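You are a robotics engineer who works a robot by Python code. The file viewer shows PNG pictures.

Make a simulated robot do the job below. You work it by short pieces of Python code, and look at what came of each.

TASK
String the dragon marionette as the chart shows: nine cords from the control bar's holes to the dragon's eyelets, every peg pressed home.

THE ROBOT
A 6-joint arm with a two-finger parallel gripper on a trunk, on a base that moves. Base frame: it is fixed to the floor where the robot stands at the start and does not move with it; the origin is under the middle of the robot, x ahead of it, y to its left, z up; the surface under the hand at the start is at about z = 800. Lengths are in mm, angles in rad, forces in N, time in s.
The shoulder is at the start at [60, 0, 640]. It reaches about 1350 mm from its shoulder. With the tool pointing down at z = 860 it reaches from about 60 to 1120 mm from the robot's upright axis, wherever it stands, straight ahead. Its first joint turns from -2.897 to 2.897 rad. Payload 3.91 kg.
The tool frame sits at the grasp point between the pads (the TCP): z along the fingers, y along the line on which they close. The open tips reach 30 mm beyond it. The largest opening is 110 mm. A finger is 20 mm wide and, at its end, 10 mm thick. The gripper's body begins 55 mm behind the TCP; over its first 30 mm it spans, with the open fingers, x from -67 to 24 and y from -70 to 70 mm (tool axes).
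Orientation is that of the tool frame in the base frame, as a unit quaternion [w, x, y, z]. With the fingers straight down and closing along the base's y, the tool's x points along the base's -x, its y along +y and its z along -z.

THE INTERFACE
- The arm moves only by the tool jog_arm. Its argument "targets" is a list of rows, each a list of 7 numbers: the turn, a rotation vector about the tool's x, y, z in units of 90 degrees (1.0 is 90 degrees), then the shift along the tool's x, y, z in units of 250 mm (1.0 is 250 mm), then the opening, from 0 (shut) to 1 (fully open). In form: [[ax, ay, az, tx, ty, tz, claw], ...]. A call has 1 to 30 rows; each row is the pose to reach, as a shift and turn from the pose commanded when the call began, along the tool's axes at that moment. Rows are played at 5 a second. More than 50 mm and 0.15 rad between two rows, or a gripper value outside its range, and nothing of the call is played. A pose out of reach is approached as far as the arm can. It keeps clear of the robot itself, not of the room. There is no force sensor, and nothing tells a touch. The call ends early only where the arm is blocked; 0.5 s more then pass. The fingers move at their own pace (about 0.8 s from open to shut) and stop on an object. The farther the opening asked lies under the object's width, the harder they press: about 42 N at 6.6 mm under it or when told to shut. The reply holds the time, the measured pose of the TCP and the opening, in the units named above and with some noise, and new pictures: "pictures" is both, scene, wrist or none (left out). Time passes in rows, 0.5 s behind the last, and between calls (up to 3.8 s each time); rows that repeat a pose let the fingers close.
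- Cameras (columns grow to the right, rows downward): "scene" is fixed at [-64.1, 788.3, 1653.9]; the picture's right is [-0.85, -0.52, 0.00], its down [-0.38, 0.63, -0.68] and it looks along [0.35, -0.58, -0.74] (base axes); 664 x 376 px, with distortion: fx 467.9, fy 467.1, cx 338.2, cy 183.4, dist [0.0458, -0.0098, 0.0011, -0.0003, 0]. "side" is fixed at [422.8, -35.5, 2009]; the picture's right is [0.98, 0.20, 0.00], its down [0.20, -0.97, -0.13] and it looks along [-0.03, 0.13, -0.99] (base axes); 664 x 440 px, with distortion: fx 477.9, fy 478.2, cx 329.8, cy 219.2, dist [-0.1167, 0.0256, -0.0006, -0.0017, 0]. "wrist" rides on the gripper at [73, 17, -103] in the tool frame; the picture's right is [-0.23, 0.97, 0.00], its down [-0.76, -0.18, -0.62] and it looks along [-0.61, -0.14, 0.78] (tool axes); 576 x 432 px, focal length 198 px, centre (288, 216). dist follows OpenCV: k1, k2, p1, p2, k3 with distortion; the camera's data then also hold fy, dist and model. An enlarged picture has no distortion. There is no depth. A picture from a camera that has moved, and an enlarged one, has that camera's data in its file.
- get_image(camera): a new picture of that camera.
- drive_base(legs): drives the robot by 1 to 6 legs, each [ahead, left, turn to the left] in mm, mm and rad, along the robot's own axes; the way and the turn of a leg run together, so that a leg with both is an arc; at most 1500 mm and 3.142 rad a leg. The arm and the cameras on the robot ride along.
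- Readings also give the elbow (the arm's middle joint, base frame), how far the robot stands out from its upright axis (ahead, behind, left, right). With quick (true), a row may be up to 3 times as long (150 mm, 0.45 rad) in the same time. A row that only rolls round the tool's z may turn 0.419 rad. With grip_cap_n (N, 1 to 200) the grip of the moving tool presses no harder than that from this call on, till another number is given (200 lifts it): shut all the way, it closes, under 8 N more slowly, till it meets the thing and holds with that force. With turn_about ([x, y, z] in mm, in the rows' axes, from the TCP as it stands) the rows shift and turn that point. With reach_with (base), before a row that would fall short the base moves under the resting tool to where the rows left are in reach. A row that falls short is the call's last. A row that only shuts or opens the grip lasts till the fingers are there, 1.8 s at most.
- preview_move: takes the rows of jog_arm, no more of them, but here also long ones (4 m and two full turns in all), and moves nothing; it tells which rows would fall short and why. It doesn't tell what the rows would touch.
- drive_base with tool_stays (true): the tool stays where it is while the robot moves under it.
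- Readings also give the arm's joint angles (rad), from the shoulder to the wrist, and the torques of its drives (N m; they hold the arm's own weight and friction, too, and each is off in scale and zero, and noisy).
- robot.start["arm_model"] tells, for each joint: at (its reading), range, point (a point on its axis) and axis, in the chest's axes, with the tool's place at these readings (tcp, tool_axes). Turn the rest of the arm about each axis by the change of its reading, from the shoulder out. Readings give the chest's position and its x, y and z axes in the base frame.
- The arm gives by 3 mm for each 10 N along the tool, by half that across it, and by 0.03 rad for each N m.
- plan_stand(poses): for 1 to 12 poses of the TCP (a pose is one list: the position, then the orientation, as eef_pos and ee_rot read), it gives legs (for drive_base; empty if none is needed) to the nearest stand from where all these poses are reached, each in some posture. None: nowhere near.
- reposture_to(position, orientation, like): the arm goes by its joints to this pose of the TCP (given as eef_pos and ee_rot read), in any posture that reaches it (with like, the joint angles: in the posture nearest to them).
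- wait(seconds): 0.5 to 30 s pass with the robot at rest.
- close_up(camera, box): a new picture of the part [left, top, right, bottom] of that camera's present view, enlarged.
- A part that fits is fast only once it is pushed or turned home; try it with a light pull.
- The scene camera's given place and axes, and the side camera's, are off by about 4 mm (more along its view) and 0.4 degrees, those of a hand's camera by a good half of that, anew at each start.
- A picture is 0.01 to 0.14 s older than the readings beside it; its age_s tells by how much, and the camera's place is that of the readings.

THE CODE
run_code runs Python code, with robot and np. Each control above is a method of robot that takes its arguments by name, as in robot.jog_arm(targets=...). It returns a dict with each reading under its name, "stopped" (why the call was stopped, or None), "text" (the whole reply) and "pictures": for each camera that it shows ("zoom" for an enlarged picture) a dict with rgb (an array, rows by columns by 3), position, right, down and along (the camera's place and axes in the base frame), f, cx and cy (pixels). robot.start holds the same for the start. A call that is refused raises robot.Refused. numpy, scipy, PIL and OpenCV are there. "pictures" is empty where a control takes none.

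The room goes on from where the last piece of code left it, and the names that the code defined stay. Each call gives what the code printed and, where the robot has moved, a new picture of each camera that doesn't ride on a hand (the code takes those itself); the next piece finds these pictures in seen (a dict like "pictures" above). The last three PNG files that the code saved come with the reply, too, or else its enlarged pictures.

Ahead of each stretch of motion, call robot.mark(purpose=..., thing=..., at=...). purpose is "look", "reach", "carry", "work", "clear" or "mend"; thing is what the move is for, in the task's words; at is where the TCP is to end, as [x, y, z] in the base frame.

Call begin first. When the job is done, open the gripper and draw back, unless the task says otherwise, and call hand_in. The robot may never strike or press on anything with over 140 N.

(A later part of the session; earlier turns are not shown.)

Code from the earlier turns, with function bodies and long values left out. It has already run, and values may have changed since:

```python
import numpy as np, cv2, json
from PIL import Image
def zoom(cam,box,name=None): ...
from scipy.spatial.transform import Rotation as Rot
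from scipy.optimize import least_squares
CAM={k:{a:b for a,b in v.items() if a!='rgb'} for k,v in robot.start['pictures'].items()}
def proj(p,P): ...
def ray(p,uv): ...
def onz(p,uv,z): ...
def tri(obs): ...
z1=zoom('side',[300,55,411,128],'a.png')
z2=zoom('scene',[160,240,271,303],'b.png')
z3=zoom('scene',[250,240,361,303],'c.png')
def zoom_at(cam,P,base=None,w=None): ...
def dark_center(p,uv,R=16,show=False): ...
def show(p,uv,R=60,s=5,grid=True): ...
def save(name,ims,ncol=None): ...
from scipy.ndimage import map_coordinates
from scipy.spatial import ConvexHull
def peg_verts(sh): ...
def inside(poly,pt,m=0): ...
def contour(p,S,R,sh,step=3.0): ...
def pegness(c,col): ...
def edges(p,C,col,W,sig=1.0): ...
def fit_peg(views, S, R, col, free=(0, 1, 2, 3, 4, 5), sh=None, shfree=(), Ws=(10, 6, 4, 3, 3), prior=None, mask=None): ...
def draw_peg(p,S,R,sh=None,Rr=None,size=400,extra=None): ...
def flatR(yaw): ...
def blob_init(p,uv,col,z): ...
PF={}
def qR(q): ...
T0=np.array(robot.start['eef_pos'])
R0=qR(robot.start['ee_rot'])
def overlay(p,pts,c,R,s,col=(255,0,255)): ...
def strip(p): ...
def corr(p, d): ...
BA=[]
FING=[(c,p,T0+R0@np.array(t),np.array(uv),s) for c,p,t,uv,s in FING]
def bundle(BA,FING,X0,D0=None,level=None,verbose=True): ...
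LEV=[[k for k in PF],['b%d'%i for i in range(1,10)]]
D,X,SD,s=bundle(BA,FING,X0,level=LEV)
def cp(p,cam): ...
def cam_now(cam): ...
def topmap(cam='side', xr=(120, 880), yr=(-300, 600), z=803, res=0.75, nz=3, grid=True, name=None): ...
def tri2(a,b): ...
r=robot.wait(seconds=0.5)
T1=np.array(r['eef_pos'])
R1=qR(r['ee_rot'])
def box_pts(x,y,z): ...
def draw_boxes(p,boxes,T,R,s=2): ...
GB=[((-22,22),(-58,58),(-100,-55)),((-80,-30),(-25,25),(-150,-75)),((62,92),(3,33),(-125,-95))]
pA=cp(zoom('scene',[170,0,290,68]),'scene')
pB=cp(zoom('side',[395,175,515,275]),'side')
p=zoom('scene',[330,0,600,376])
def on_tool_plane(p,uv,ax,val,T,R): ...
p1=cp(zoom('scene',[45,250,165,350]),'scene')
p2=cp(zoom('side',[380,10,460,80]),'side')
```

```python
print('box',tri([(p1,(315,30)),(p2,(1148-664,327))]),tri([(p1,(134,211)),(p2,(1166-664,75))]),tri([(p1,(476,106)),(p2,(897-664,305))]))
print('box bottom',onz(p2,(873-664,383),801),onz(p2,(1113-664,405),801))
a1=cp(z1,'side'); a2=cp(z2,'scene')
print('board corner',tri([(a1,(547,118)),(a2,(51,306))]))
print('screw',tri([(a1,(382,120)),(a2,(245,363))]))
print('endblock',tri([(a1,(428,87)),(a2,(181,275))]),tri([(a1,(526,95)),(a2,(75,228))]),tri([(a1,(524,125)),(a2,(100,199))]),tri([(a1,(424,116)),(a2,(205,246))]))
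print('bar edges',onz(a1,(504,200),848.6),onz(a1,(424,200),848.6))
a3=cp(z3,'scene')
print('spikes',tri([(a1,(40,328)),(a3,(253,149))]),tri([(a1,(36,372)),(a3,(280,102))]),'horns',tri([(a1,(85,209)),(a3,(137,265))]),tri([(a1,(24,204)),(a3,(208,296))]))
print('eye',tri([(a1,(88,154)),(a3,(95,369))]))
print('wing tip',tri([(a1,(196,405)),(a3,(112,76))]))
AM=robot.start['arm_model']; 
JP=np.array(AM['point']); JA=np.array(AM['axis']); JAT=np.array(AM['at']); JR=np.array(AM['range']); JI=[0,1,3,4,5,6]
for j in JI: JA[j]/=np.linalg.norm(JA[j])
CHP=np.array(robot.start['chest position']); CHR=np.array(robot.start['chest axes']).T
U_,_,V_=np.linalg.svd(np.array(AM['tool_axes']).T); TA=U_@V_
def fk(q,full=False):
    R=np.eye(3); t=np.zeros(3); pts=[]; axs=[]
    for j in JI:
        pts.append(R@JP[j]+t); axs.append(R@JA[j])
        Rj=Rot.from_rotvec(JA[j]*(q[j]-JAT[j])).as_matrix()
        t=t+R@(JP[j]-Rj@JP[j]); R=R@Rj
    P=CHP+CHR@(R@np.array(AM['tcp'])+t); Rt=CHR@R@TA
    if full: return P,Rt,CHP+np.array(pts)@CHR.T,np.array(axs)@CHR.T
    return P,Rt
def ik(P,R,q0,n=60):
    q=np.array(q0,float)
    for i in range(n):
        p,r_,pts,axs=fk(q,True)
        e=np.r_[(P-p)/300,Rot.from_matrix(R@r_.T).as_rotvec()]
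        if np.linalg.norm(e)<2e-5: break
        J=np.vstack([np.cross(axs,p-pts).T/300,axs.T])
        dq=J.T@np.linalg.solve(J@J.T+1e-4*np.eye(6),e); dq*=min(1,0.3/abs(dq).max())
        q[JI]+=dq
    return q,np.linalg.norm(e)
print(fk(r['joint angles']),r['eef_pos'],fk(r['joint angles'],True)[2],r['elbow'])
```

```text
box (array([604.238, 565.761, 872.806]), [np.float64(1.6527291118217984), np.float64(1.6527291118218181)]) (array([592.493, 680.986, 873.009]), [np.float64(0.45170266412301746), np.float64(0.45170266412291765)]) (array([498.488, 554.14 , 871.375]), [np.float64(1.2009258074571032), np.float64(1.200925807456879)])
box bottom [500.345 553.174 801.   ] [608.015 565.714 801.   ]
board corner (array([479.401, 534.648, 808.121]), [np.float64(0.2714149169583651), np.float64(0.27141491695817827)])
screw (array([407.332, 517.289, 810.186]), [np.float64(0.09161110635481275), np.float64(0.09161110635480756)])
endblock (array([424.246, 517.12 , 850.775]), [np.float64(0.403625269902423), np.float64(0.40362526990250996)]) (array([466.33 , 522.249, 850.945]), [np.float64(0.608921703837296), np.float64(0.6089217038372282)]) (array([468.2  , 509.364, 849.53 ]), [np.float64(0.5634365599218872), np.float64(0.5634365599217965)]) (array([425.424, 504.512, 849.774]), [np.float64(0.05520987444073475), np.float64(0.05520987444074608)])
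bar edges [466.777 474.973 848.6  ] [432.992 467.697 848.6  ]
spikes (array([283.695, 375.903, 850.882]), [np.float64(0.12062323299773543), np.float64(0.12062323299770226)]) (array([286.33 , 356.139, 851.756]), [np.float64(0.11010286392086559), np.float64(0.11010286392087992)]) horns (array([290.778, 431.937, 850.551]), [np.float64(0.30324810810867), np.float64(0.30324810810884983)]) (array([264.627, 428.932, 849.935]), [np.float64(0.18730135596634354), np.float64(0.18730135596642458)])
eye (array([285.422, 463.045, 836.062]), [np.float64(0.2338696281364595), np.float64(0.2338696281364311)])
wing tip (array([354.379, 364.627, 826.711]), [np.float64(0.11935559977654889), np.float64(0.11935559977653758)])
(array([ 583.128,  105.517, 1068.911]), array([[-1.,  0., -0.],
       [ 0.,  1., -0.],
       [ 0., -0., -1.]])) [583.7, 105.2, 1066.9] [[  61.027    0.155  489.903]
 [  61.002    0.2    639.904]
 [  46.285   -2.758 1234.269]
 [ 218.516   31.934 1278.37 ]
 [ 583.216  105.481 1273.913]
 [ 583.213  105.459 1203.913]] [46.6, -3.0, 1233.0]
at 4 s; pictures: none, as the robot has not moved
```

```python
ZT=800.9; Z=np.array([0,0,1.]); TH=np.radians(6.2); TU=np.array([np.cos(TH),np.sin(TH),0]); TV=np.array([-np.sin(TH),np.cos(TH),0])
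HOLE={k:X[k].copy() for k in X if k[0] in 'bd'}
def tuv(P): P=np.asarray(P,float); return np.stack([P@TU,P@TV,P[...,2]],-1)
def sd_box(Q,lo,hi):
    d=np.maximum(np.array(lo)-Q,Q-np.array(hi)); return np.linalg.norm(np.maximum(d,0),axis=-1)+np.minimum(d.max(-1),0)
def sd_cap(P,a,b,r):
    a,b=np.array(a,float),np.array(b,float); t=np.clip((P-a)@(b-a)/max((b-a)@(b-a),1e-9),0,1); return np.linalg.norm(P-a-t[:,None]*(b-a),axis=1)-r
b1u=tuv(HOLE['b1']); b9u=tuv(HOLE['b9']); bc=tuv([479.4,534.6,808]); print(b1u,b9u,bc,tuv([137,497,808]),tuv([176,110,808]),tuv([205,-325,801]),tuv([930,-250,801]),tuv([500,553,801]),tuv([592,681,873]))
CH_A=np.array([595,508,801.]);CH_B=np.array([655,95,801.]);CH_C=np.array([742,529,1065.])
che=(CH_B-CH_A)/np.linalg.norm(CH_B-CH_A); chf=CH_C-CH_A; chf-=che*(chf@che); chL=np.linalg.norm(chf); chf/=chL; chn=np.cross(che,chf)
if chn[0]>0: chn=-chn
PLACED={}
def env(P):
    Q=tuv(P); o={}
    o['table']=sd_box(Q,(168,-345,760),(900,1200,ZT)); o['board']=sd_box(Q,(189,90,790),(535,480,808))
    o['bar']=np.minimum(sd_box(Q,(b1u[0]-25,b9u[1]-20,808),(b1u[0]+10.5,b1u[1]+20,848.6)),
        np.minimum(sd_box(Q,(b1u[0]-29,b1u[1]+20,808),(b1u[0]+15,b1u[1]+35,851)),sd_box(Q,(b1u[0]-29,b9u[1]-35,808),(b1u[0]+15,b9u[1]-20,851))))
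    o['box']=sd_box(Q,(540,494,801),(668,615,875))
    o['wall']=np.minimum(Q[:,1]+345,895-Q[:,0])
    C=np.stack([(P-CH_A)@che,(P-CH_A)@chf,(P-CH_A)@chn],-1); o['chart']=sd_box(C,(0,0,-8),(420,chL,0))
    d=[sd_cap(P,(283,375,823),(295,275,823),27),sd_cap(P,(276,445,824),(279,415,824),20),sd_cap(P,(276,445,820),(272,478,820),13),sd_cap(P,(296,260,821),(300,220,819),16),sd_cap(P,(300,220,816),(305,170,814),12),
       sd_cap(P,(291,432,840),(291,432,848),3),sd_cap(P,(265,429,840),(265,429,848),3)]
    for k in HOLE:
        if k[0]=='d':
            h=HOLE[k]; dr=np.linalg.norm(P[:,:2]-h[:2],axis=1)-10.7; dz=P[:,2]-h[2]
            d.append(np.hypot(np.maximum(dr,0),np.maximum(dz,0))+np.minimum(np.maximum(dr,dz),0))
            if k in('d2','d3','d7','d8'): d.append(sd_cap(P,h-[0,0,8],(285,370,820) if k in('d2','d3') else (295,280,820),7))
    for s_ in (1,-1):
        for tip in ((115,0),(72,42),(100,-42),(68,-68)): d.append(sd_cap(P,HOLE['d5']+s_*TU*27-Z*25,HOLE['d5']+s_*TU*tip[0]+TV*tip[1]-Z*26,6))
    o['dragon']=np.min(d,0)
    if PLACED: o['pegs']=np.min([sd_cap(P,HOLE[k]+Z*5,HOLE[k]+Z*16,7) for k in PLACED],0)
    return o
def hullpts(V,step=9):
    V=np.array(V,float); out=[]
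    for s_ in ConvexHull(V).simplices:
        a,b,c=V[s_]; n=int(max(np.linalg.norm(b-a),np.linalg.norm(c-a),np.linalg.norm(c-b))/step)+1
        out+=[a+(b-a)*i/n+(c-a)*j/n for i in range(n+1) for j in range(n+1-i)]
    return np.unique(np.round(out,1),axis=0)
CAMR=R0.T@np.c_[CAM['wrist']['right'],CAM['wrist']['down'],CAM['wrist']['along']]
PARTS={'body':hullpts(box_pts((-24,24),(-60,60),(-100,-55)),14),
 'block':hullpts([[x,y,z] for x,z in ((-114,-93),(-98,-38),(-60,-48),(-81,-103)) for y in (-34,34)],12),
 'hinge':hullpts(box_pts((-97,-30),(-15,15),(-152,-100)),18),
 'cam':hullpts(np.array([72.5,17,-103.5])+box_pts((-15,15),(-15,15),(-28,2))@CAMR.T,9)}
FT=hullpts(box_pts((-10,10),(0,10),(8,30)),5); FU=hullpts(box_pts((-10,10),(0,15),(-55,8)),9)
def clearance(P,R,op,q=None,tips=True):
    parts=dict(PARTS)
    for n,F in (('tip',FT),('finger',FU)):
        if n=='tip' and not tips: continue
        parts[n]=np.vstack([F+[0,op/2,0],(F+[0,op/2,0])*[1,-1,1]])
    names=list(parts); pts=[P+parts[n]@R.T for n in names]; rad=[np.zeros(len(p)) for p in pts]
    t=np.linspace(0,1,6)[:,None]; names.append('wrist'); pts.append(P+(np.array([0,0,-125])*(1-t)+np.array([0,0,-205])*t)@R.T); rad.append(np.linspace(42,68,6))
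    if q is not None:
        _,_,jp,_=fk(q,True); t=np.linspace(0,1,14)[:,None]
        names+=['fore','upper']; pts+=[jp[3]*(1-t)+jp[4]*t,jp[1]*(1-t)+jp[2]*t]; rad+=[np.full(14,50.),np.full(14,68.)]
    lab=np.concatenate([np.full(len(p),i) for i,p in enumerate(pts)]); rad=np.concatenate(rad)
    e=env(np.vstack(pts)); out={}
    for i,n in enumerate(names):
        m=lab==i; k=min(e,key=lambda k:(e[k][m]-rad[m]).min()); out[n]=(k,round(float((e[k][m]-rad[m]).min()),1))
    return out
def hd(deg): return np.array([np.cos(np.radians(deg)),np.sin(np.radians(deg)),0])
def pick_pose(S,yaw,th,zs=ZT,h=1.2,sB=-1.3):
    a=hd(yaw); t=np.radians(th); z=np.sin(t)*a-np.cos(t)*Z; x=-np.cos(t)*a-np.sin(t)*Z; R=np.c_[x,np.cross(z,x),z]
    A=np.array([S[0],S[1],zs+h])+a*(sB-20*np.cos(t)); return A-30*z-10*x,R
def peg_in_tool(th,h=1.2,sB=-1.3):
    P,R=pick_pose([0,0,0],0,th,0,h,sB); return R.T@(np.array([0,0,6.3])-P),R.T@hd(0)
def ins_pose(Hp,side,St,at):
    # side: heading (deg) from the hole to where the hand is; peg upright with its shoulder at Hp
    e3=at/np.linalg.norm(at); e1=np.array([0,0,-1.]); e1=e1-e3*(e1@e3); e1/=np.linalg.norm(e1)
    R=np.c_[hd(side),np.cross(-Z,hd(side)),-Z]@np.c_[e1,np.cross(e3,e1),e3].T
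    return np.asarray(Hp)-R@St,R
Q0=np.array(r['joint angles'])
def ik_best(P,R):
    best=None; az=-np.arctan2(P[1]-205*R[1,2],P[0]-205*R[0,2]-61)
    for j5 in (0,1,-1):
        for j7 in (0,1.8,-1.8):
            q,e=ik(P,R,[az,0,0,2,j5,1.2,j7]); q[[4,6]]=(q[[4,6]]+np.pi)%(2*np.pi)-np.pi
            if e<1e-3:
                m=min((q-JR[:,0])[JI].min(),(JR[:,1]-q)[JI].min())-(1 if q[5]<0 else 0)
                if best is None or m>best[1]: best=(q,m)
    return best
def report(n,P,R,op):
    b=ik_best(P,R)
    if b is None: print(n,'no ik'); return
    c=clearance(P,R,op,b[0]); print(n,np.round(b[0][JI],2),'lim %.2f'%b[1],sorted([(v[1],k,v[0]) for k,v in c.items()])[:4])
PEG={}
for k in PF:
    R_=PF[k]['side'][1]['R']; yw=np.degrees(np.arctan2(R_[1,2],R_[0,2]))+0.0
    PEG[k]=(X[k]+hd(yw)*6,yw)
for k in PEG: report(k,*pick_pose(*PEG[k],50),30)
St,at=peg_in_tool(50); print(St,at)
for k,sides in (('b1',(6,-30,-50)),('b5',(6,-30)),('b9',(6,-30,-84)),('d1',(96,60,140,180)),('d2',(96,70,-84)),('d3',(96,140,-120,-84)),('d4',(96,-84,-60)),('d5',(96,-84,6,-120)),('d6',(-84,-120,140)),('d7',(-84,-60)),('d8',(-84,-120)),('d9',(-84,-40))):
    for sd_ in sides: report('%s %d'%(k,sd_),*ins_pose(HOLE[k],sd_,St,at),22)
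```

```text
cam', 'table'), (45.1, 'body', 'table')]
B1a [ 0.03 -0.32  2.46 -0.11  1.87  3.02] lim -0.02 [(1.2, 'tip', 'table'), (15.3, 'finger', 'table'), (21.6, 'cam', 'table'), (45.1, 'body', 'table')]
B1b [ 0.02 -0.29  2.44  0.68  0.16 -0.76] lim 0.13 [(1.2, 'tip', 'table'), (15.3, 'finger', 'table'), (21.6, 'cam', 'table'), (45.1, 'body', 'table')]
B2a [ 0.13 -0.31  2.45 -0.19  1.85  2.94] lim 0.07 [(1.2, 'tip', 'table'), (15.3, 'finger', 'table'), (21.6, 'cam', 'table'), (45.1, 'body', 'table')]
B2b [ 0.12 -0.28  2.43  0.94  0.22 -1.07] lim 0.14 [(1.2, 'tip', 'table'), (15.3, 'finger', 'table'), (21.6, 'cam', 'table'), (45.1, 'body', 'table')]
Y2a [ 0.01  0.06  2.11 -0.08  1.85  3.05] lim -0.05 [(1.2, 'tip', 'table'), (15.3, 'finger', 'table'), (17.0, 'upper', 'table'), (21.6, 'cam', 'table')]
Y2b [ 0.    0.08  2.08  0.63  0.14 -0.7 ] lim 0.49 [(1.2, 'tip', 'table'), (12.4, 'upper', 'table'), (15.3, 'finger', 'table'), (21.6, 'cam', 'table')]
R1a [ 0.23 -0.29  2.44 -0.26  1.83  2.86] lim 0.13 [(1.2, 'tip', 'table'), (15.3, 'finger', 'table'), (21.6, 'cam', 'table'), (45.1, 'body', 'table')]
R1b [ 0.21 -0.26  2.41  1.07  0.28 -1.26] lim 0.15 [(1.2, 'tip', 'table'), (15.3, 'finger', 'table'), (21.6, 'cam', 'table'), (45.1, 'body', 'table')]
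R2a [ 0.39 -0.27  2.42 -0.43  1.76  2.66] lim 0.14 [(1.2, 'tip', 'table'), (15.3, 'finger', 'table'), (21.6, 'cam', 'table'), (45.1, 'body', 'table')]
R2b [ 0.36 -0.24  2.4   1.17  0.45 -1.5 ] lim 0.16 [(1.2, 'tip', 'table'), (15.3, 'finger', 'table'), (21.6, 'cam', 'table'), (45.1, 'body', 'table')]
B3a [ 0.44 -0.14  2.32 -0.53  1.68  2.57] lim 0.25 [(1.2, 'tip', 'table'), (15.3, 'finger', 'table'), (21.6, 'cam', 'table'), (28.3, 'body', 'wall')]
B3b [ 0.42 -0.12  2.3   1.19  0.56 -1.63] lim 0.27 [(1.2, 'tip', 'table'), (15.3, 'finger', 'table'), (21.6, 'cam', 'table'), (44.1, 'wrist', 'wall')]
B4a [ 0.33  0.12  2.03 -0.34  1.8   2.77] lim 0.21 [(1.2, 'tip', 'table'), (8.4, 'upper', 'table'), (15.3, 'finger', 'table'), (17.7, 'wrist', 'wall')]
B4b [ 0.31  0.15  2.    1.1   0.36 -1.36] lim 0.56 [(1.2, 'tip', 'table'), (4.5, 'upper', 'table'), (15.3, 'finger', 'table'), (18.9, 'wrist', 'wall')]
R3a [-0.5   0.11  2.05  1.08  0.93 -1.84] lim 0.52 [(1.2, 'tip', 'table'), (7.6, 'body', 'chart'), (10.4, 'upper', 'table'), (15.3, 'finger', 'table')]
R3b [-0.48  0.1   2.06 -0.81  1.44  2.24] lim 0.51 [(1.2, 'tip', 'table'), (11.7, 'upper', 'table'), (14.3, 'body', 'chart'), (15.3, 'finger', 'table')]
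[-3.006  0.    37.566] [-0.643  0.     0.766]
b1 6 [-0.74  0.29  1.65  0.4   1.77  0.6 ] lim 0.23 [(-13.5, 'upper', 'table'), (-1.0, 'tip', 'bar'), (12.9, 'block', 'chart'), (18.4, 'finger', 'bar')]
b1 -30 [-0.66  0.17  1.81  0.64  1.48  1.02] lim 0.52 [(1.3, 'tip', 'bar'), (2.3, 'upper', 'table'), (18.2, 'finger', 'bar'), (26.3, 'block', 'chart')]
b1 -50 [-0.64  0.09  1.92  0.74  1.28  1.24] lim 0.65 [(1.3, 'tip', 'bar'), (15.1, 'upper', 'table'), (18.2, 'finger', 'bar'), (25.6, 'block', 'bar')]
b5 6 [-0.56  0.17  1.82  0.3   1.79  0.43] lim 0.22 [(0.6, 'upper', 'table'), (1.3, 'tip', 'bar'), (16.5, 'block', 'chart'), (22.9, 'finger', 'bar')]
b5 -30 [-0.45  0.07  1.94  0.56  1.57  0.85] lim 0.44 [(1.3, 'tip', 'bar'), (15.9, 'upper', 'table'), (18.2, 'finger', 'bar'), (30.8, 'block', 'chart')]
b9 6 [-0.35  0.09  1.91  0.16  1.81  0.23] lim 0.19 [(-1.0, 'tip', 'bar'), (11.6, 'upper', 'table'), (18.4, 'finger', 'bar'), (21.1, 'block', 'chart')]
b9 -30 [-0.21  0.02  2.    0.45  1.67  0.65] lim 0.34 [(-1.0, 'tip', 'bar'), (15.8, 'finger', 'bar'), (23.9, 'upper', 'table'), (35.5, 'block', 'chart')]
b9 -84 [-0.09 -0.19  2.21  0.75  1.24  1.26] lim 0.35 [(1.4, 'tip', 'bar'), (15.8, 'finger', 'bar'), (44.6, 'block', 'table'), (53.6, 'upper', 'table')]
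d1 96 [-1.25  0.12  1.89 -0.27  1.78 -0.39] lim 0.23 [(4.4, 'tip', 'dragon'), (24.2, 'finger', 'dragon'), (26.4, 'upper', 'table'), (40.3, 'block', 'table')]
d1 60 [-1.1   0.15  1.86  0.04  1.84  0.05] lim 0.17 [(4.4, 'tip', 'dragon'), (19.0, 'upper', 'table'), (24.2, 'finger', 'dragon'), (35.2, 'block', 'board')]
d1 140 [-1.39 -0.01  2.04 -0.59  1.52 -0.89] lim 0.49 [(3.8, 'tip', 'dragon'), (24.2, 'finger', 'dragon'), (33.2, 'block', 'board'), (36.6, 'upper', 'table')]
d1 180 [-1.44 -0.18  2.21 -0.78  1.14 -1.36] lim 0.36 [(-2.6, 'tip', 'dragon'), (17.1, 'finger', 'dragon'), (33.2, 'block', 'board'), (42.8, 'upper', 'table')]
d2 96 [-1.13  0.11  1.95 -0.35  1.7  -0.48] lim 0.31 [(4.4, 'tip', 'dragon'), (12.9, 'block', 'board'), (19.2, 'finger', 'dragon'), (23.5, 'upper', 'table')]
d2 70 [-1.02  0.15  1.9  -0.13  1.78 -0.18] lim 0.22 [(3.3, 'block', 'bar'), (4.4, 'tip', 'dragon'), (16.1, 'upper', 'table'), (24.2, 'finger', 'dragon')]
d2 -84 [-0.7  -0.28  2.33  0.8   0.83  1.68] lim 0.24 [(-3.4, 'block', 'dragon'), (0.5, 'tip', 'dragon'), (8.7, 'finger', 'dragon'), (27.6, 'body', 'dragon')]
d3 96 [-1.31  0.02  2.05 -0.23  1.73 -0.32] lim 0.27 [(4.4, 'tip', 'dragon'), (12.6, 'block', 'board'), (19.2, 'finger', 'dragon'), (34.5, 'upper', 'table')]
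d3 140 [-1.49 -0.1   2.17 -0.55  1.52 -0.8 ] lim 0.39 [(4.4, 'tip', 'dragon'), (11.3, 'block', 'board'), (24.2, 'finger', 'dragon'), (39.8, 'upper', 'table')]
d3 -120 [-1.26 -0.52  2.48 -0.29  0.51 -2.72] lim 0.08 [(-3.0, 'block', 'dragon'), (4.4, 'tip', 'dragon'), (8.7, 'finger', 'dragon'), (39.2, 'upper', 'wall')]
d3 -84 [-0.94 -0.46  2.45  0.71  0.73  1.96] lim 0.11 [(-3.3, 'block', 'dragon'), (0.5, 'tip', 'dragon'), (8.4, 'finger', 'dragon'), (27.3, 'body', 'dragon')]
d4 96 [-1.01  0.03  2.01 -0.41  1.68 -0.59] lim 0.32 [(4.4, 'tip', 'dragon'), (24.2, 'finger', 'dragon'), (29.3, 'block', 'board'), (29.7, 'upper', 'table')]
d4 -84 [-0.5  -0.31  2.32  0.79  0.99  1.56] lim 0.25 [(4.4, 'tip', 'dragon'), (24.2, 'finger', 'dragon'), (29.3, 'block', 'board'), (49.9, 'body', 'bar')]
d4 -60 [-0.47 -0.19  2.22  0.74  1.26  1.22] lim 0.34 [(-11.3, 'block', 'bar'), (4.4, 'tip', 'dragon'), (24.2, 'finger', 'dragon'), (36.9, 'hinge', 'bar')]
d5 96 [-1.16 -0.06  2.08 -0.33  1.75 -0.47] lim 0.26 [(4.4, 'tip', 'dragon'), (5.0, 'block', 'dragon'), (21.9, 'finger', 'dragon'), (38.1, 'upper', 'table')]
d5 -84 [-0.62 -0.47  2.4   0.74  0.97  1.73] lim 0.16 [(4.4, 'tip', 'dragon'), (16.9, 'block', 'dragon'), (21.8, 'finger', 'dragon'), (62.8, 'body', 'dragon')]
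d5 6 [-0.74 -0.08  2.1   0.39  1.71  0.57] lim 0.30 [(4.4, 'tip', 'dragon'), (17.7, 'block', 'dragon'), (24.2, 'finger', 'dragon'), (39.6, 'upper', 'table')]
d5 -120 [-0.91 -0.59  2.46  0.16  0.58  2.91] lim 0.09 [(3.9, 'tip', 'dragon'), (20.7, 'finger', 'dragon'), (28.8, 'block', 'dragon'), (61.5, 'upper', 'wall')]
d6 -84 [-0.81 -0.63  2.5   0.68  0.9   1.95] lim 0.06 [(4.4, 'tip', 'dragon'), (24.2, 'finger', 'dragon'), (29.2, 'block', 'board'), (58.7, 'body', 'dragon')]
d6 -120 [-1.25 -0.71  2.53 -0.22  0.64 -2.81] lim 0.03 [(-48.3, 'upper', 'wall'), (4.4, 'tip', 'dragon'), (24.2, 'finger', 'dragon'), (29.3, 'block', 'board')]
d6 140 [-1.52 -0.25  2.27 -0.54  1.59 -0.8 ] lim 0.30 [(4.4, 'tip', 'dragon'), (24.2, 'finger', 'dragon'), (34.0, 'block', 'board'), (42.9, 'upper', 'table')]
d7 -84 [-0.32 -0.39  2.41  0.78  1.1   1.43] lim 0.16 [(4.4, 'tip', 'dragon'), (11.6, 'block', 'board'), (24.2, 'finger', 'dragon'), (48.7, 'body', 'bar')]
d7 -60 [-0.32 -0.27  2.32  0.71  1.33  1.11] lim 0.24 [(2.6, 'tip', 'dragon'), (5.8, 'block', 'bar'), (24.2, 'finger', 'dragon'), (33.6, 'body', 'bar')]
d8 -84 [-0.45 -0.65  2.54  0.74  1.11  1.62] lim 0.02 [(4.4, 'tip', 'dragon'), (11.2, 'block', 'board'), (24.2, 'finger', 'dragon'), (53.2, 'body', 'dragon')]
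d8 -120 [-0.85 -0.81  2.6   0.2   0.67  2.83] lim -0.03 [(0.8, 'tip', 'dragon'), (3.0, 'upper', 'wall'), (11.2, 'block', 'board'), (22.8, 'finger', 'dragon')]
d9 -84 [-0.12 -0.54  2.49  0.74  1.28  1.33] lim 0.08 [(4.4, 'tip', 'dragon'), (22.0, 'finger', 'dragon'), (22.5, 'block', 'table'), (70.7, 'hinge', 'table')]
d9 -40 [-0.23 -0.31  2.35  0.54  1.57  0.8 ] lim 0.22 [(1.9, 'tip', 'dragon'), (15.9, 'block', 'board'), (22.1, 'finger', 'dragon'), (64.3, 'upper', 'table')]
at 4 s; pictures: none, as the robot has not moved
```

```python
POSES=[(k,)+pick_pose(*PEG[k],50) for k in ('Y1b','B1b','B2b','R1b','R2b','Y2b','B3b','B4b','R3a','R3b')]
POSES+=[('t%d'%i,)+pick_pose(S,yw,43) for i,(S,yw) in enumerate((((250,45),-120),((225,60),-90),((290,70),-100),((385,50),-55),((240,0),-110),((310,-70),-100),((240,-130),-120),((370,-50),-65)))]
POSES+=[(k,)+ins_pose(HOLE[k],sd_,St,at) for k,sd_ in (('b1',-10),('b3',6),('b5',-10),('b9',-10),('d1',96),('d2',96),('d3',110),('d4',-84),('d5',-84),('d6',-84),('d7',-84),('d8',-84),('d9',-84))]
CHP0=CHP.copy()
def ik_best(P,R):
    best=None; az=-np.arctan2(P[1]-205*R[1,2]-CHP[1],P[0]-205*R[0,2]-CHP[0])
    for j5 in (0,1,-1):
        for j7 in (0,1.8,-1.8):
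            q,e=ik(P,R,[az,0,0,2,j5,1.2,j7],30); q[[4,6]]=(q[[4,6]]+np.pi)%(2*np.pi)-np.pi
            if e<1e-3:
                m=min((q-JR[:,0])[JI].min(),(JR[:,1]-q)[JI].min())-(1 if q[5]<0 else 0)
                if best is None or m>best[1]: best=(q,m)
                if q[5]>0: return best
    return best
for bx,by in ((0,0),(-60,0),(-100,0),(-100,80),(-100,150),(-150,100)):
    CHP=CHP0+[bx,by,0]; L=[];U=[];S6=[]
    for n,P,R in POSES:
        q,m=ik_best(P,R); _,_,jp,_=fk(q,True); t=np.linspace(0,1,20)[:,None]; e=env(jp[1]*(1-t)+jp[2]*t)
        L.append((round(float(m),2),n)); U.append((round(float(min(e['table'].min(),e['wall'].min())-68)),n)); S6.append((round(float(q[5]),2),n))
    print(bx,by,sorted(L)[:3],sorted(U)[:2],sorted(S6)[:3])
CHP=CHP0.copy()
print(onz(cam_now('side'),(60,240),0),onz(cam_now('side'),(122,250),400))
```

```text
0 0 [(0.02, 'd8'), (0.03, 't6'), (0.03, 't7')] [(-8, 'b1'), (-6, 'b3')] [(0.12, 'Y1b'), (0.14, 'Y2b'), (0.16, 'B1b')]
-60 0 [(0.08, 'd8'), (0.09, 't7'), (0.1, 't1')] [(34, 'b1'), (36, 'b3')] [(0.1, 'Y1b'), (0.14, 'B1b'), (0.16, 'Y2b')]
-100 0 [(0.12, 'd8'), (0.14, 't1'), (0.15, 'b3')] [(60, 'b1'), (61, 'b3')] [(0.09, 'Y1b'), (0.14, 'B1b'), (0.18, 'B2b')]
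-100 80 [(0.08, 't1'), (0.11, 'd6'), (0.11, 'd8')] [(60, 'B4b'), (62, 'b1')] [(0.16, 'Y1b'), (0.24, 'Y2b'), (0.25, 'B1b')]
-100 150 [(0.04, 't1'), (0.09, 'd6'), (0.11, 'd8')] [(48, 'B4b'), (61, 'Y2b')] [(0.27, 'Y1b'), (0.31, 'Y2b'), (0.36, 'B1b')]
-150 100 [(0.12, 'b3'), (0.13, 't1'), (0.14, 'b9')] [(85, 'B4b'), (92, 'b1')] [(0.18, 'Y1b'), (0.27, 'B1b'), (0.27, 'Y2b')]
[-743.796 -107.293    0.   ] [-281.222  -77.909  400.   ]
at 4 s; pictures: none, as the robot has not moved
```

```python
robot.mark(purpose='reach',thing='yellow cord for number 4',at=[473,175,1067])
r=robot.drive_base(legs=[[-110,70,0]])
print(r['text'])
def state(r):
    global CHP,CHR,LAST
    LAST=r; CHP=np.array(r['chest position']); U_,_,V_=np.linalg.svd(np.array(r['chest axes']).T); CHR=U_@V_
    return np.array(r['eef_pos']),qR(r['ee_rot'])
T,R=state(r)
p=robot.get_image(camera='wrist')['pictures']['wrist']
print(R.T@(p['position']-T), fk(r['joint angles'])[0]-T)
save('a.png',cv2.resize(p['rgb'],None,fx=2,fy=2,interpolation=cv2.INTER_CUBIC))
```

```text
time_s: 5.2
eef_pos: [475.8, 176.7, 1068.5]
ee_rot: [-0.002, 0.0, 1.0, 0.0]
opening: 109.9
joint angles: [-0.199, -0.105, 0.0, 1.686, 0.0, 1.559, 0.199]
joint torques: [0.2, -18.41, 0.02, -20.78, -0.08, 0.03, -0.04]
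elbow: [-62.7, 67.1, 1237.1]
robot x, y, heading: [-105.6, 68.2, -0.004]
stands out: [703.0, 305.0, 305.0, 305.0]
chest position: [-46.8, 71.7, 639.1]
chest axes: [[1.0, 0.0001, -0.0023], [-0.0001, 1.0, -0.0003], [0.0023, 0.0003, 1.0]]
[  73.205   15.4   -101.208] [-3.013 -0.001  1.478]
at 5 s; pictures: scene, side, a.png
```

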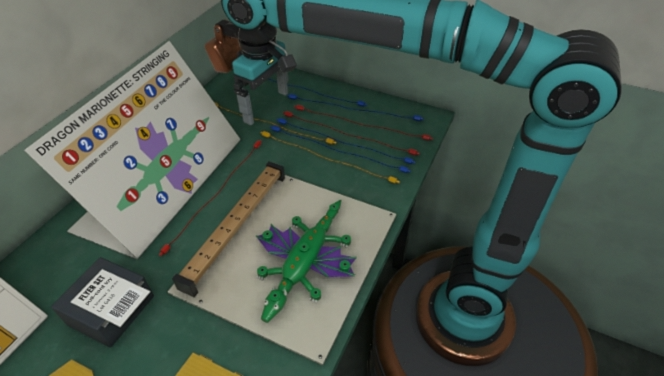

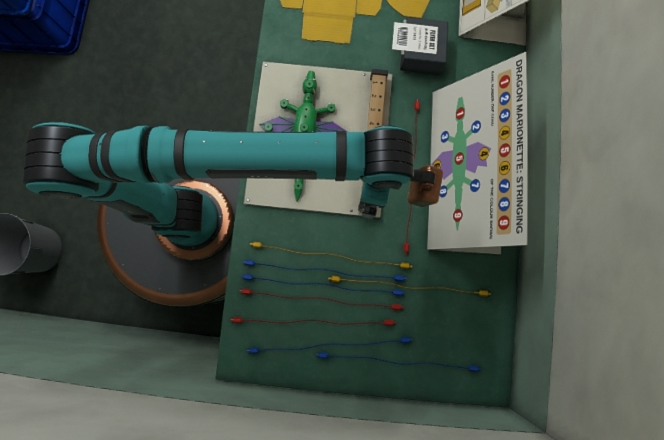

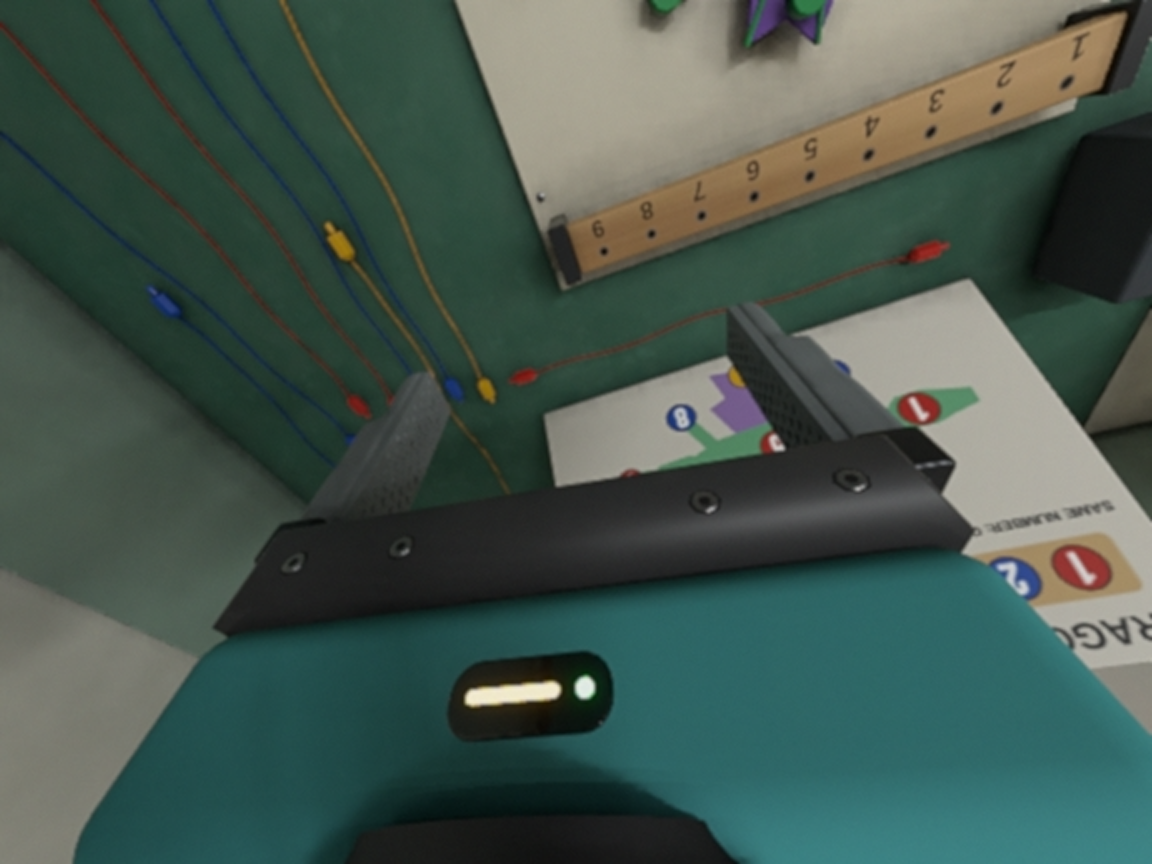

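```python
print(p['position'],p['right'].tolist(),p['along'].tolist())
Ml=np.array([-0.6061,-0.141,0.7828]); Ml/=np.linalg.norm(Ml); Mr=np.array([Ml[1],-Ml[0],0]); Mr/=np.linalg.norm(Mr); MR=np.c_[Mr,np.cross(Ml,Mr),Ml]; MP=np.array([73,17,-103.])
def tool_from(p):
    U_,_,V_=np.linalg.svd(np.c_[p['right'],p['down'],p['along']]); R=U_@V_@MR.T; return p['position']-R@MP,R
def wrist_now():
    global WN
    WN=robot.get_image(camera='wrist')['pictures']['wrist']; return tool_from(WN)
def wz(P,w=None): return zoom_at('wrist',P,base=cp(WN,'wrist'),w=w)
def in_view(c,P,W=576,H=432,m=4):
    if (P-c['position'])@c['along']<20: return False
    u,v=proj(c,P); return m<u<W-m and m<v<H-m
def circle_fit(p,Pc,rad=3.1,W=6,iters=3,minfrac=0.5):
    # centre of a dark level disc; returns its pixel
    g=cv2.GaussianBlur(p['rgb'].astype(np.float32),(0,0),0.6).max(2); P=np.array(Pc,float)
    an=np.linspace(0,2*np.pi,72,endpoint=False); ring=np.c_[np.cos(an),np.sin(an),0*an]
    for it in range(iters):
        q=proj(p,P+ring*rad); t=np.roll(q,-1,0)-np.roll(q,1,0); n=np.c_[t[:,1],-t[:,0]]; n/=np.linalg.norm(n,axis=1)[:,None]
        c=proj(p,P); n*=np.sign(((q-c)*n).sum(1))[:,None]
        ts=np.arange(-W,W+.01,0.25); prof=map_coordinates(g,[q[:,1:2]+n[:,1:2]*ts,q[:,0:1]+n[:,0:1]*ts],order=1,mode='nearest')
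        dark=np.median(map_coordinates(g,((q-c)*0.4+c).T[::-1],order=1,mode='nearest'))
        T_=[];I=[]
        for i in range(72):
            a=prof[i]; gr=a[6:]-a[:-6]; gr=np.where(a[:-6]<dark+22,gr,0); k=np.argmax(gr)
            if gr[k]<10: continue
            lo=max(k-8,0);hi=min(k+9,len(gr)); w_=np.clip(gr[lo:hi]-0.5*gr[k],0,None); T_.append(q[i]+n[i]*((ts[3:-3][lo:hi]*w_).sum()/w_.sum())); I.append(i)
        if len(I)<72*minfrac: return None
        T_=np.array(T_)
        s=least_squares(lambda x:np.r_[((proj(p,P+[x[0],x[1],0]+ring[I]*(rad+x[2]))-T_)*n[I]).sum(1),x*0.05],np.zeros(3),loss='cauchy',f_scale=0.6)
        P=P+[s.x[0],s.x[1],0]; rad+=s.x[2]; W=max(W*0.6,3)
    return proj(p,P),P,rad,float(np.median(abs(s.fun[:-3]))),len(I)
T,R=wrist_now(); print(T,T-r['eef_pos'],Rot.from_matrix(R@np.diag([-1,1,-1])).as_rotvec()*1e3)
VIEWN=1; NEW=[]
for k in HOLE:
    c=cp(WN,'wrist')
    if not in_view(c,HOLE[k]): continue
    z=wz(HOLE[k]); pc=cp(z,'wrist'); d0=dark_center(z,proj(pc,HOLE[k]),R=36)
    if d0 is None: print(k,'none'); continue
    f=circle_fit(pc,onz(pc,d0[0],HOLE[k][2]))
    if f is None: print(k,'no fit'); continue
    print(k,f[1]-HOLE[k],np.round(f[2:],2),f[0]-d0[0]); NEW.append(('wrist',strip(z),k,f[0],0.3))
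for k in ('Y1b','B1b','Y2a','B4a','R2b','R3a','R3b'):
    S,yw=PEG[k]; z=wz(S-hd(yw)*6); pc=cp(z,'wrist'); f=fit_peg([pc],S,flatR(np.radians(yw)),k[0].lower(),free=(0,1,4))
    print(k,f['S']-S,f['n'],round(f['rms'],2)); NEW.append(('wrist',strip(z),k,proj(pc,f['S']-f['R'][:,2]*6),0.4))
T0c,R0c=tool_from(CAM['wrist'])
FING2=[(c,p_,T0c+R0c@(R0.T@(P-T0)),uv,s) for c,p_,P,uv,s in FING]
D2,X2,SD2,s=bundle(BA+NEW,FING2,X,D,level=LEV)
print(s.fun[18+2*len(BA):18+2*len(BA)+2*len(NEW)+14])
for k in ('Y1b','b1','b9','d4','d6'): print(k,X2[k],SD2[k])
```

```text
[ 403.   192.1 1170. ] [0.2284, 0.9736, -0.0] [0.6055, -0.1421, -0.783]
[ 475.93   174.97  1066.972] [ 0.13  -1.73  -1.528] [ 0.085  0.36  -1.9  ]
b1 [-0.9   -1.884  0.   ] [ 2.94  0.18 72.  ] [-0.056  0.138]
b2 [-0.961 -1.712  0.   ] [ 2.93  0.16 72.  ] [-0.078  0.132]
b3 [-1.075 -1.536  0.   ] [ 2.93  0.19 72.  ] [-0.062  0.123]
b4 [-1.158 -1.355  0.   ] [ 2.92  0.15 72.  ] [-0.051  0.124]
b5 [-1.343 -1.192  0.   ] [ 2.92  0.18 72.  ] [-0.023  0.12 ]
b6 [-1.349 -1.139  0.   ] [ 2.89  0.15 72.  ] [-0.011  0.104]
b7 [-1.543 -0.92   0.   ] [ 2.89  0.14 72.  ] [-0.025  0.087]
b8 [-1.617 -0.786  0.   ] [ 2.88  0.15 72.  ] [-0.023  0.073]
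b9 [-1.708 -0.625  0.   ] [ 2.84  0.13 72.  ] [-0.016  0.083]
Y1b [-2.901 -0.189  0.   ] 66 0.71
B1b [-3.029 -0.092  0.   ] 71 0.56
Y2a [-1.778  0.289  0.   ] 106 0.28
B4a [-2.232  1.294  0.   ] 106 1.08
R2b [-3.203  0.445  0.   ] 72 0.7
R3a [-1.53  -2.179  0.   ] 104 0.71
R3b [-2.565 -0.089  0.   ] 68 0.64
rms 1.1287720821383262
scene [13.019  1.837  7.507 14.348 -0.487 -4.609] [0.803 0.842 0.679 0.704 0.735 0.614]
side [ -4.999  -6.297   2.604  -9.222  12.406 -15.24 ] [2.32  1.62  0.551 1.378 1.988 0.445]
wrist [ -0.963   0.144   0.984  -9.684   6.345 -11.483] [0.142 0.185 0.257 0.807 0.549 0.472]
[ 0.671  0.055  0.525 -0.186  0.337 -0.167 -0.071 -0.276 -0.297  0.198 -0.241 -0.15  -0.644  0.412 -0.764  0.43  -0.665 -0.281  1.523  1.484  2.401  1.99
 -1.508  0.778 -1.343  2.156  2.485  2.044  4.932 -2.288 -0.049  0.867  0.384 -4.941  1.188 -0.556  0.488 -0.06  -1.041  5.372  0.375 -1.077  1.546 -0.511
  0.664 -2.183]
Y1b [614.744  44.447 804.916] [0.281 0.194 0.343]
b1 [454.977 485.902 846.075] [0.253 0.276 0.353]
b9 [489.433 193.061 846.944] [0.225 0.157 0.295]
d4 [379.661 332.343 838.095] [0.26  0.228 0.375]
d6 [197.497 310.441 837.125] [0.306 0.273 0.432]
at 5 s; pictures: 176_zoom.png, 177_zoom.png, 178_zoom.png
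```

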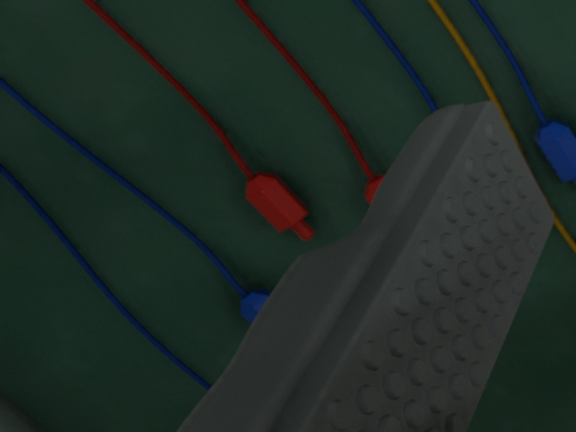

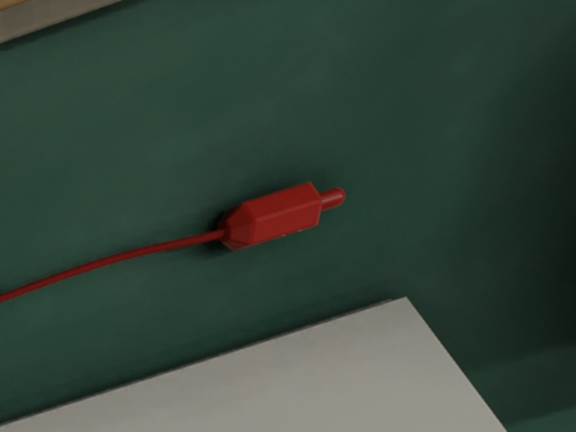

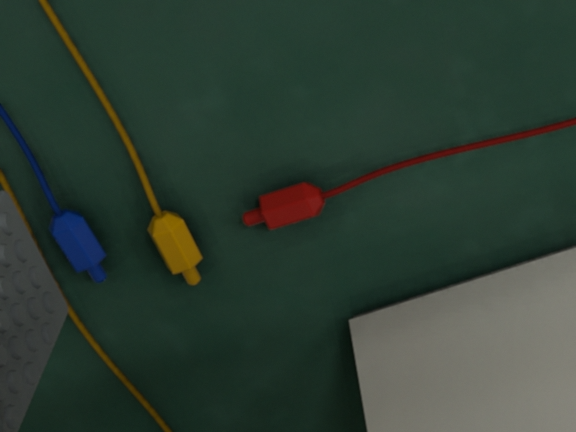

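```python
from scipy.sparse import lil_matrix
def vkey(p): return tuple(np.round(np.r_[p['position'],p['along']],4))
def pose_of(p):
    U_,_,V_=np.linalg.svd(np.c_[p['right'],p['down'],p['along']]); return np.array(p['position']),U_@V_
def bundle2(BA,TOOLPTS,X0,D0,level,sv=(0.8,2.0),verbose=True):
    # BA rows: cam,p,name,uv,sigma ; TOOLPTS rows: cam,p,wrist view data,tool point,uv,sigma
    names=sorted(set(b[2] for b in BA)); idx={n:i for i,n in enumerate(names)}; cams=['scene','side','wrist']
    vk=[]; vp=[]
    for p in [b[1] for b in BA if b[0]=='wrist']+[t[2] for t in TOOLPTS]:
        if vkey(p) not in vk: vk.append(vkey(p)); vp.append(tool_from(p))
    nv=len(vk); VT=np.array([v[0] for v in vp]); VR=np.array([v[1] for v in vp])
    rows=[(b[0],b[1],idx[b[2]],None,None,b[3],b[4]) for b in BA]+[(t[0],t[1],-1,t[3],vk.index(vkey(t[2])),t[4],t[5]) for t in TOOLPTS]
    ci=np.array([cams.index(w[0]) if w[0]!='wrist' else 2+vk.index(vkey(w[1])) for w in rows]); pi=np.array([w[2] for w in rows])
    tm=pi<0; tp=np.array([w[3] for w in rows if w[2]<0],float); tv=np.array([w[4] for w in rows if w[2]<0],int)
    F=np.array([w[1]['f'] for w in rows])[:,None]; C=np.array([[w[1]['cx'],w[1]['cy']] for w in rows]); UV=np.array([w[5] for w in rows],float); SG=np.array([w[6] for w in rows])[:,None]
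    fx=[pose_of(CAM[c]) for c in cams[:2]]
    pri=np.r_[[4,4,7,7,7,7]*2,[2.2,2.2,3.5,4,4,4],([sv[0]]*3+[sv[1]]*3)*nv]; n0=len(pri)
    def res(x):
        E=x[18:n0].reshape(nv,6); Xp=x[n0:].reshape(-1,3)
        T_=VT+E[:,:3]; R_=Rot.from_rotvec(E[:,3:]*1e-3).as_matrix()@VR
        Pc=np.vstack([[fx[i][0]+fx[i][1]@x[6*i:6*i+3] for i in range(2)],T_+R_@(MP+MR@x[12:15])])
        Rc=np.concatenate([[fx[i][1]@Rot.from_rotvec(x[6*i+3:6*i+6]*1e-3).as_matrix() for i in range(2)],R_@(MR@Rot.from_rotvec(x[15:18]*1e-3).as_matrix())])
        P=Xp[pi].copy(); P[tm]=T_[tv]+np.einsum('nij,nj->ni',R_[tv],tp)
        d=np.einsum('nij,ni->nj',Rc[ci],P-Pc[ci]); o=[x[:n0]/pri,((C+F*d[:,:2]/d[:,2:]-UV)/SG).ravel()]
        for g in level:
            z=Xp[[idx[n] for n in g if n in idx],2]; o.append((z-z.mean())/0.15)
        return np.concatenate(o)
    x0=np.r_[np.concatenate([D0[c] for c in cams]),np.zeros(6*nv),np.concatenate([X0[n] for n in names])]
    s=least_squares(res,x0,loss='soft_l1',f_scale=2,max_nfev=40)
    sd_=np.sqrt(np.diag(np.linalg.inv(s.jac.T@s.jac)))
    D={c:s.x[6*i:6*i+6] for i,c in enumerate(cams)}; X={n:s.x[n0+3*i:n0+3+3*i] for n,i in idx.items()}; E={k:s.x[18+6*i:24+6*i] for i,k in enumerate(vk)}
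    if verbose:
        print('rms',np.sqrt(np.mean(s.fun[n0:]**2)))
        for i,c in enumerate(cams): print(c,D[c],sd_[6*i:6*i+6])
        for k in vk[-8:]: print('view',E[k])
    s.obs=s.fun[n0:n0+2*len(rows)].reshape(-1,2)
    return D,X,E,{n:sd_[n0+3*i:n0+3+3*i] for n,i in idx.items()},s
TOOLPTS=[(c,p_,CAM['wrist'],R0.T@(P-T0),uv,s_) for c,p_,P,uv,s_ in FING]
BA=BA+NEW
D2,X2,E2,SD2,s=bundle2(BA,TOOLPTS,X,D,LEV,sv=(1.5,3))
print(s.obs[-23:].ravel())
for k in ('Y1b','b1','b9','d4','d6'): print(k,X2[k],SD2[k])
```

```text
rms 0.5482412206236923
scene [ 2.744 -0.506  9.444 11.73   7.664  2.209] [2.403 1.563 3.698 0.711 1.783 1.905]
side [ 4.206  1.973  8.724  0.796  4.211 -4.495] [2.391 1.836 3.557 1.39  1.984 2.469]
wrist [-0.424  1.117  1.385 -2.691  1.779 -2.666] [0.365 0.36  0.276 2.061 2.143 1.955]
view [-0.635 -0.114 -0.502  0.252  1.212 -1.639]
view [ 0.221  0.685  1.162 -0.069 -0.923  0.428]
[ 0.075  0.084 -0.063 -0.141 -0.141 -0.089 -0.284 -0.195 -0.223  0.238  0.078 -0.176 -0.037  0.272  0.09   0.13  -0.294  0.296  0.507  0.429  1.562  0.759
 -0.063 -1.191 -0.803 -0.812  1.749  0.504  0.43  -0.135 -0.956  0.053  0.137 -1.93   1.687  2.419 -0.405 -3.507 -0.588  2.576 -0.783 -0.704  0.671 -0.204
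  0.686 -0.75 ]
Y1b [610.635  45.867 807.784] [1.321 1.184 1.787]
b1 [456.983 486.293 849.423] [1.342 1.623 1.63 ]
b9 [488.566 194.326 849.415] [1.095 1.052 1.627]
d4 [380.639 334.315 841.297] [1.195 1.265 1.659]
d6 [199.192 314.645 841.103] [1.513 1.406 1.678]
at 5 s; pictures: none, as the robot has not moved
```

```python
from scipy.interpolate import BSpline
RD=np.diag([-1.,1,-1])
def eul(R):
    e=Rot.from_matrix(R@RD).as_euler('ZYX',degrees=True); return e
def Reul(e): return Rot.from_euler('ZYX',e,degrees=True).as_matrix()@RD
TIP=np.array([0,0,35.])
def wp(P,R,op): return np.r_[P+R@TIP,eul(R),op]     # waypoint: fingertip point, heading, tilt, roll, opening
def unwp(w): R=Reul(w[3:6]); return w[:3]-R@TIP,R
def plan(W,v=42,om=0.135,acc=0.34,vend=0.25):
    W=np.array(W,float); k=min(2,len(W)-1); n=len(W)
    sp=BSpline(np.r_[[0]*k,np.linspace(0,1,n-k+1),[1]*k],W,k); u=np.linspace(0,1,400); Wd=sp(u)
    Rs=Rot.from_euler('ZYX',Wd[:,3:6],degrees=True); Ps=Wd[:,:3]-(Rs.as_matrix()@RD)@TIP
    c=np.maximum(np.maximum(np.linalg.norm(np.diff(Ps,axis=0),axis=1),np.linalg.norm(np.diff(Wd[:,:3],axis=0),axis=1))/v,(Rs[:-1].inv()*Rs[1:]).magnitude()/om)+1e-7
    s=np.r_[0,np.cumsum(c)]; L=s[-1]
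    for N in range(1,200):
        i=np.arange(N); st=np.minimum(1,np.minimum(acc*(i+1),vend+acc*(N-1-i)))
        if st.sum()>=L: break
    ss=np.cumsum(st)*L/st.sum()
    return sp(np.clip(np.interp(ss,s,u),0,1))
def check(rows,held=None,every=1,verbose=True):
    q=np.array(LAST['joint angles']); worst={}; lim=9; dq=0; q6=9
    for i,w in enumerate(rows):
        P,R=unwp(w); q2,e=ik(P,R,q); dq=max(dq,abs(q2-q).max()); q=q2; q6=min(q6,abs(q[5]))
        lim=min(lim,(q-JR[:,0])[JI].min(),(JR[:,1]-q)[JI].min(),-9 if e>1e-3 else 9)
        if i%every==0 or i==len(rows)-1:
            for k,(o,d) in clearance(P,R,w[6],q).items():
                if k not in worst or d<worst[k][0]: worst[k]=(d,o,i)
    if verbose: print('rows',len(rows),'lim %.2f dq %.2f q6 %.2f'%(lim,dq,q6),'end q',np.round(q[JI],2),sorted([(v[0],k,v[1],v[2]) for k,v in worst.items()])[:4])
    return lim,worst
def to_rows(rows,P0,R0_):
    out=[]
    for w in rows:
        P,R=unwp(w); out.append(np.r_[Rot.from_matrix(R0_.T@R).as_rotvec()/(np.pi/2),R0_.T@(P-P0)/250,np.clip(w[6]/110,0,1)].tolist())
    return out
LOG=[]
def run(rows,start,**kw):
    global CUR
    P0,R0_=unwp(start); n=len(rows); parts=int(np.ceil(n/30)); m=int(np.ceil(n/parts))
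    for i in range(0,n,m):
        r=robot.jog_arm(targets=to_rows(rows[i:i+m],P0,R0_),**kw); P0,R0_=unwp(rows[i:i+m][-1]); state(r)
        if r['stopped']: print('STOPPED',r['stopped'],r['text']); break
    T,R=wrist_now(); CUR=wp(T,R,rows[-1][6]); LOG.append((rows[-1],r,strip(WN)))
    print('t',r['time_s'],'open',r['opening'],'cam pose - aim',np.round((CUR-rows[-1])[:6],2),'reading - cam',np.round(np.array(r['eef_pos'])-T,1))
    return r
def mark(p,thing,w): robot.mark(purpose=p,thing=thing,at=[round(float(x),1) for x in unwp(w)[0]])
def off(w,d=(0,0,0),op=None,de=(0,0,0)):
    w=np.array(w,float); w[:3]+=d; w[3:6]+=de
    if op is not None: w[6]=op
    return w
D,X=D2,X2
HOLE={k:X[k].copy() for k in HOLE}; ZT=np.mean([X[k][2] for k in PF])-6.1; print(ZT)
for k in PEG: PEG[k]=(X[k]+hd(PEG[k][1])*6,PEG[k][1])
T,R=wrist_now(); CUR=wp(T,R,110)
G=wp(*pick_pose(*PEG['Y1b'],50,ZT),30); PRE=off(G,Z*20-hd(G[3])*8)
rows=plan([CUR,off(PRE,Z*90-hd(G[3])*40,op=45,de=(0,10,0)),PRE]); check(rows)
print(robot.preview_move(targets=to_rows(rows,*unwp(CUR)))['text'])
```

```text
801.6790216988619
rows 10 lim 0.33 dq 0.21 q6 0.18 end q [ 0.08 -0.1   2.24  0.69  0.18 -0.78] [(21.2, 'tip', 'table', 9), (35.3, 'finger', 'table', 9), (41.6, 'cam', 'table', 9), (64.3, 'body', 'bar', 9)]
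every row is in reach
at 5 s; pictures: scene, side
```

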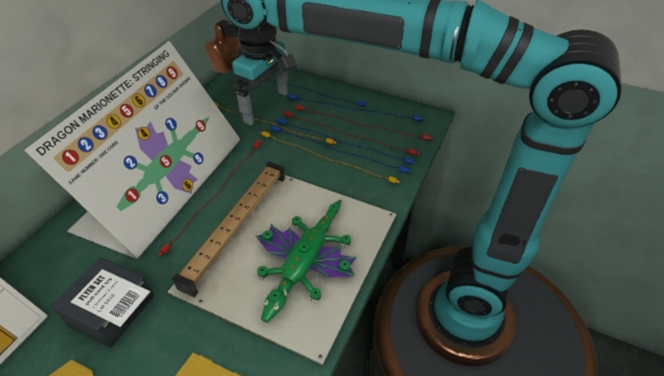

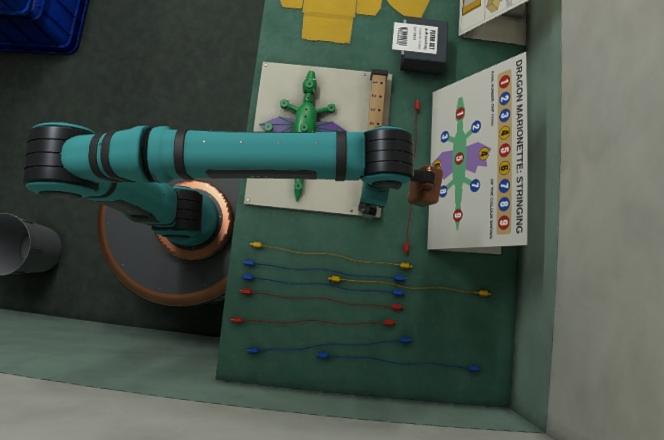

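```python
mark('reach','peg of the yellow cord for number 4',PRE)
r=run(rows,CUR); print(r['joint angles'])
save('a.png',cv2.resize(WN['rgb'],None,fx=1.6,fy=1.6,interpolation=cv2.INTER_CUBIC))
S,yw=PEG['Y1b']; z=wz(S-hd(yw)*8); pc=cp(z,'wrist')
f=fit_peg([pc],S,flatR(np.radians(yw)),'y',free=(0,1,2,4),Ws=(25,14,8,5,3,3)); print(f['S']-S,f['n'],f['rms'],np.degrees(np.arctan2(f['R'][1,2],f['R'][0,2])),yw)
ims=[draw_peg(pc,f['S'],f['R'],Rr=200,size=600)]
for cam in ('side','scene'):
    z=cp(zoom_at(cam,S,cam_now(cam)),cam); ims.append(draw_peg(z,S,flatR(np.radians(yw)),Rr=150,size=600))
save('b.png',ims)
```

```text
t 8.7 open 29.9 cam pose - aim [-0.46  2.68  0.49  0.2  -0.04 -0.04] reading - cam [0.3 0.  0.7]
[0.077, -0.112, 0.0, 2.239, 0.675, 0.185, -0.766]
[ 2.862 -0.365 -2.876] 123 0.31777881752258946 3.990825149218647 4.0011431896349015
at 9 s; pictures: scene, side, a.png, b.png
```

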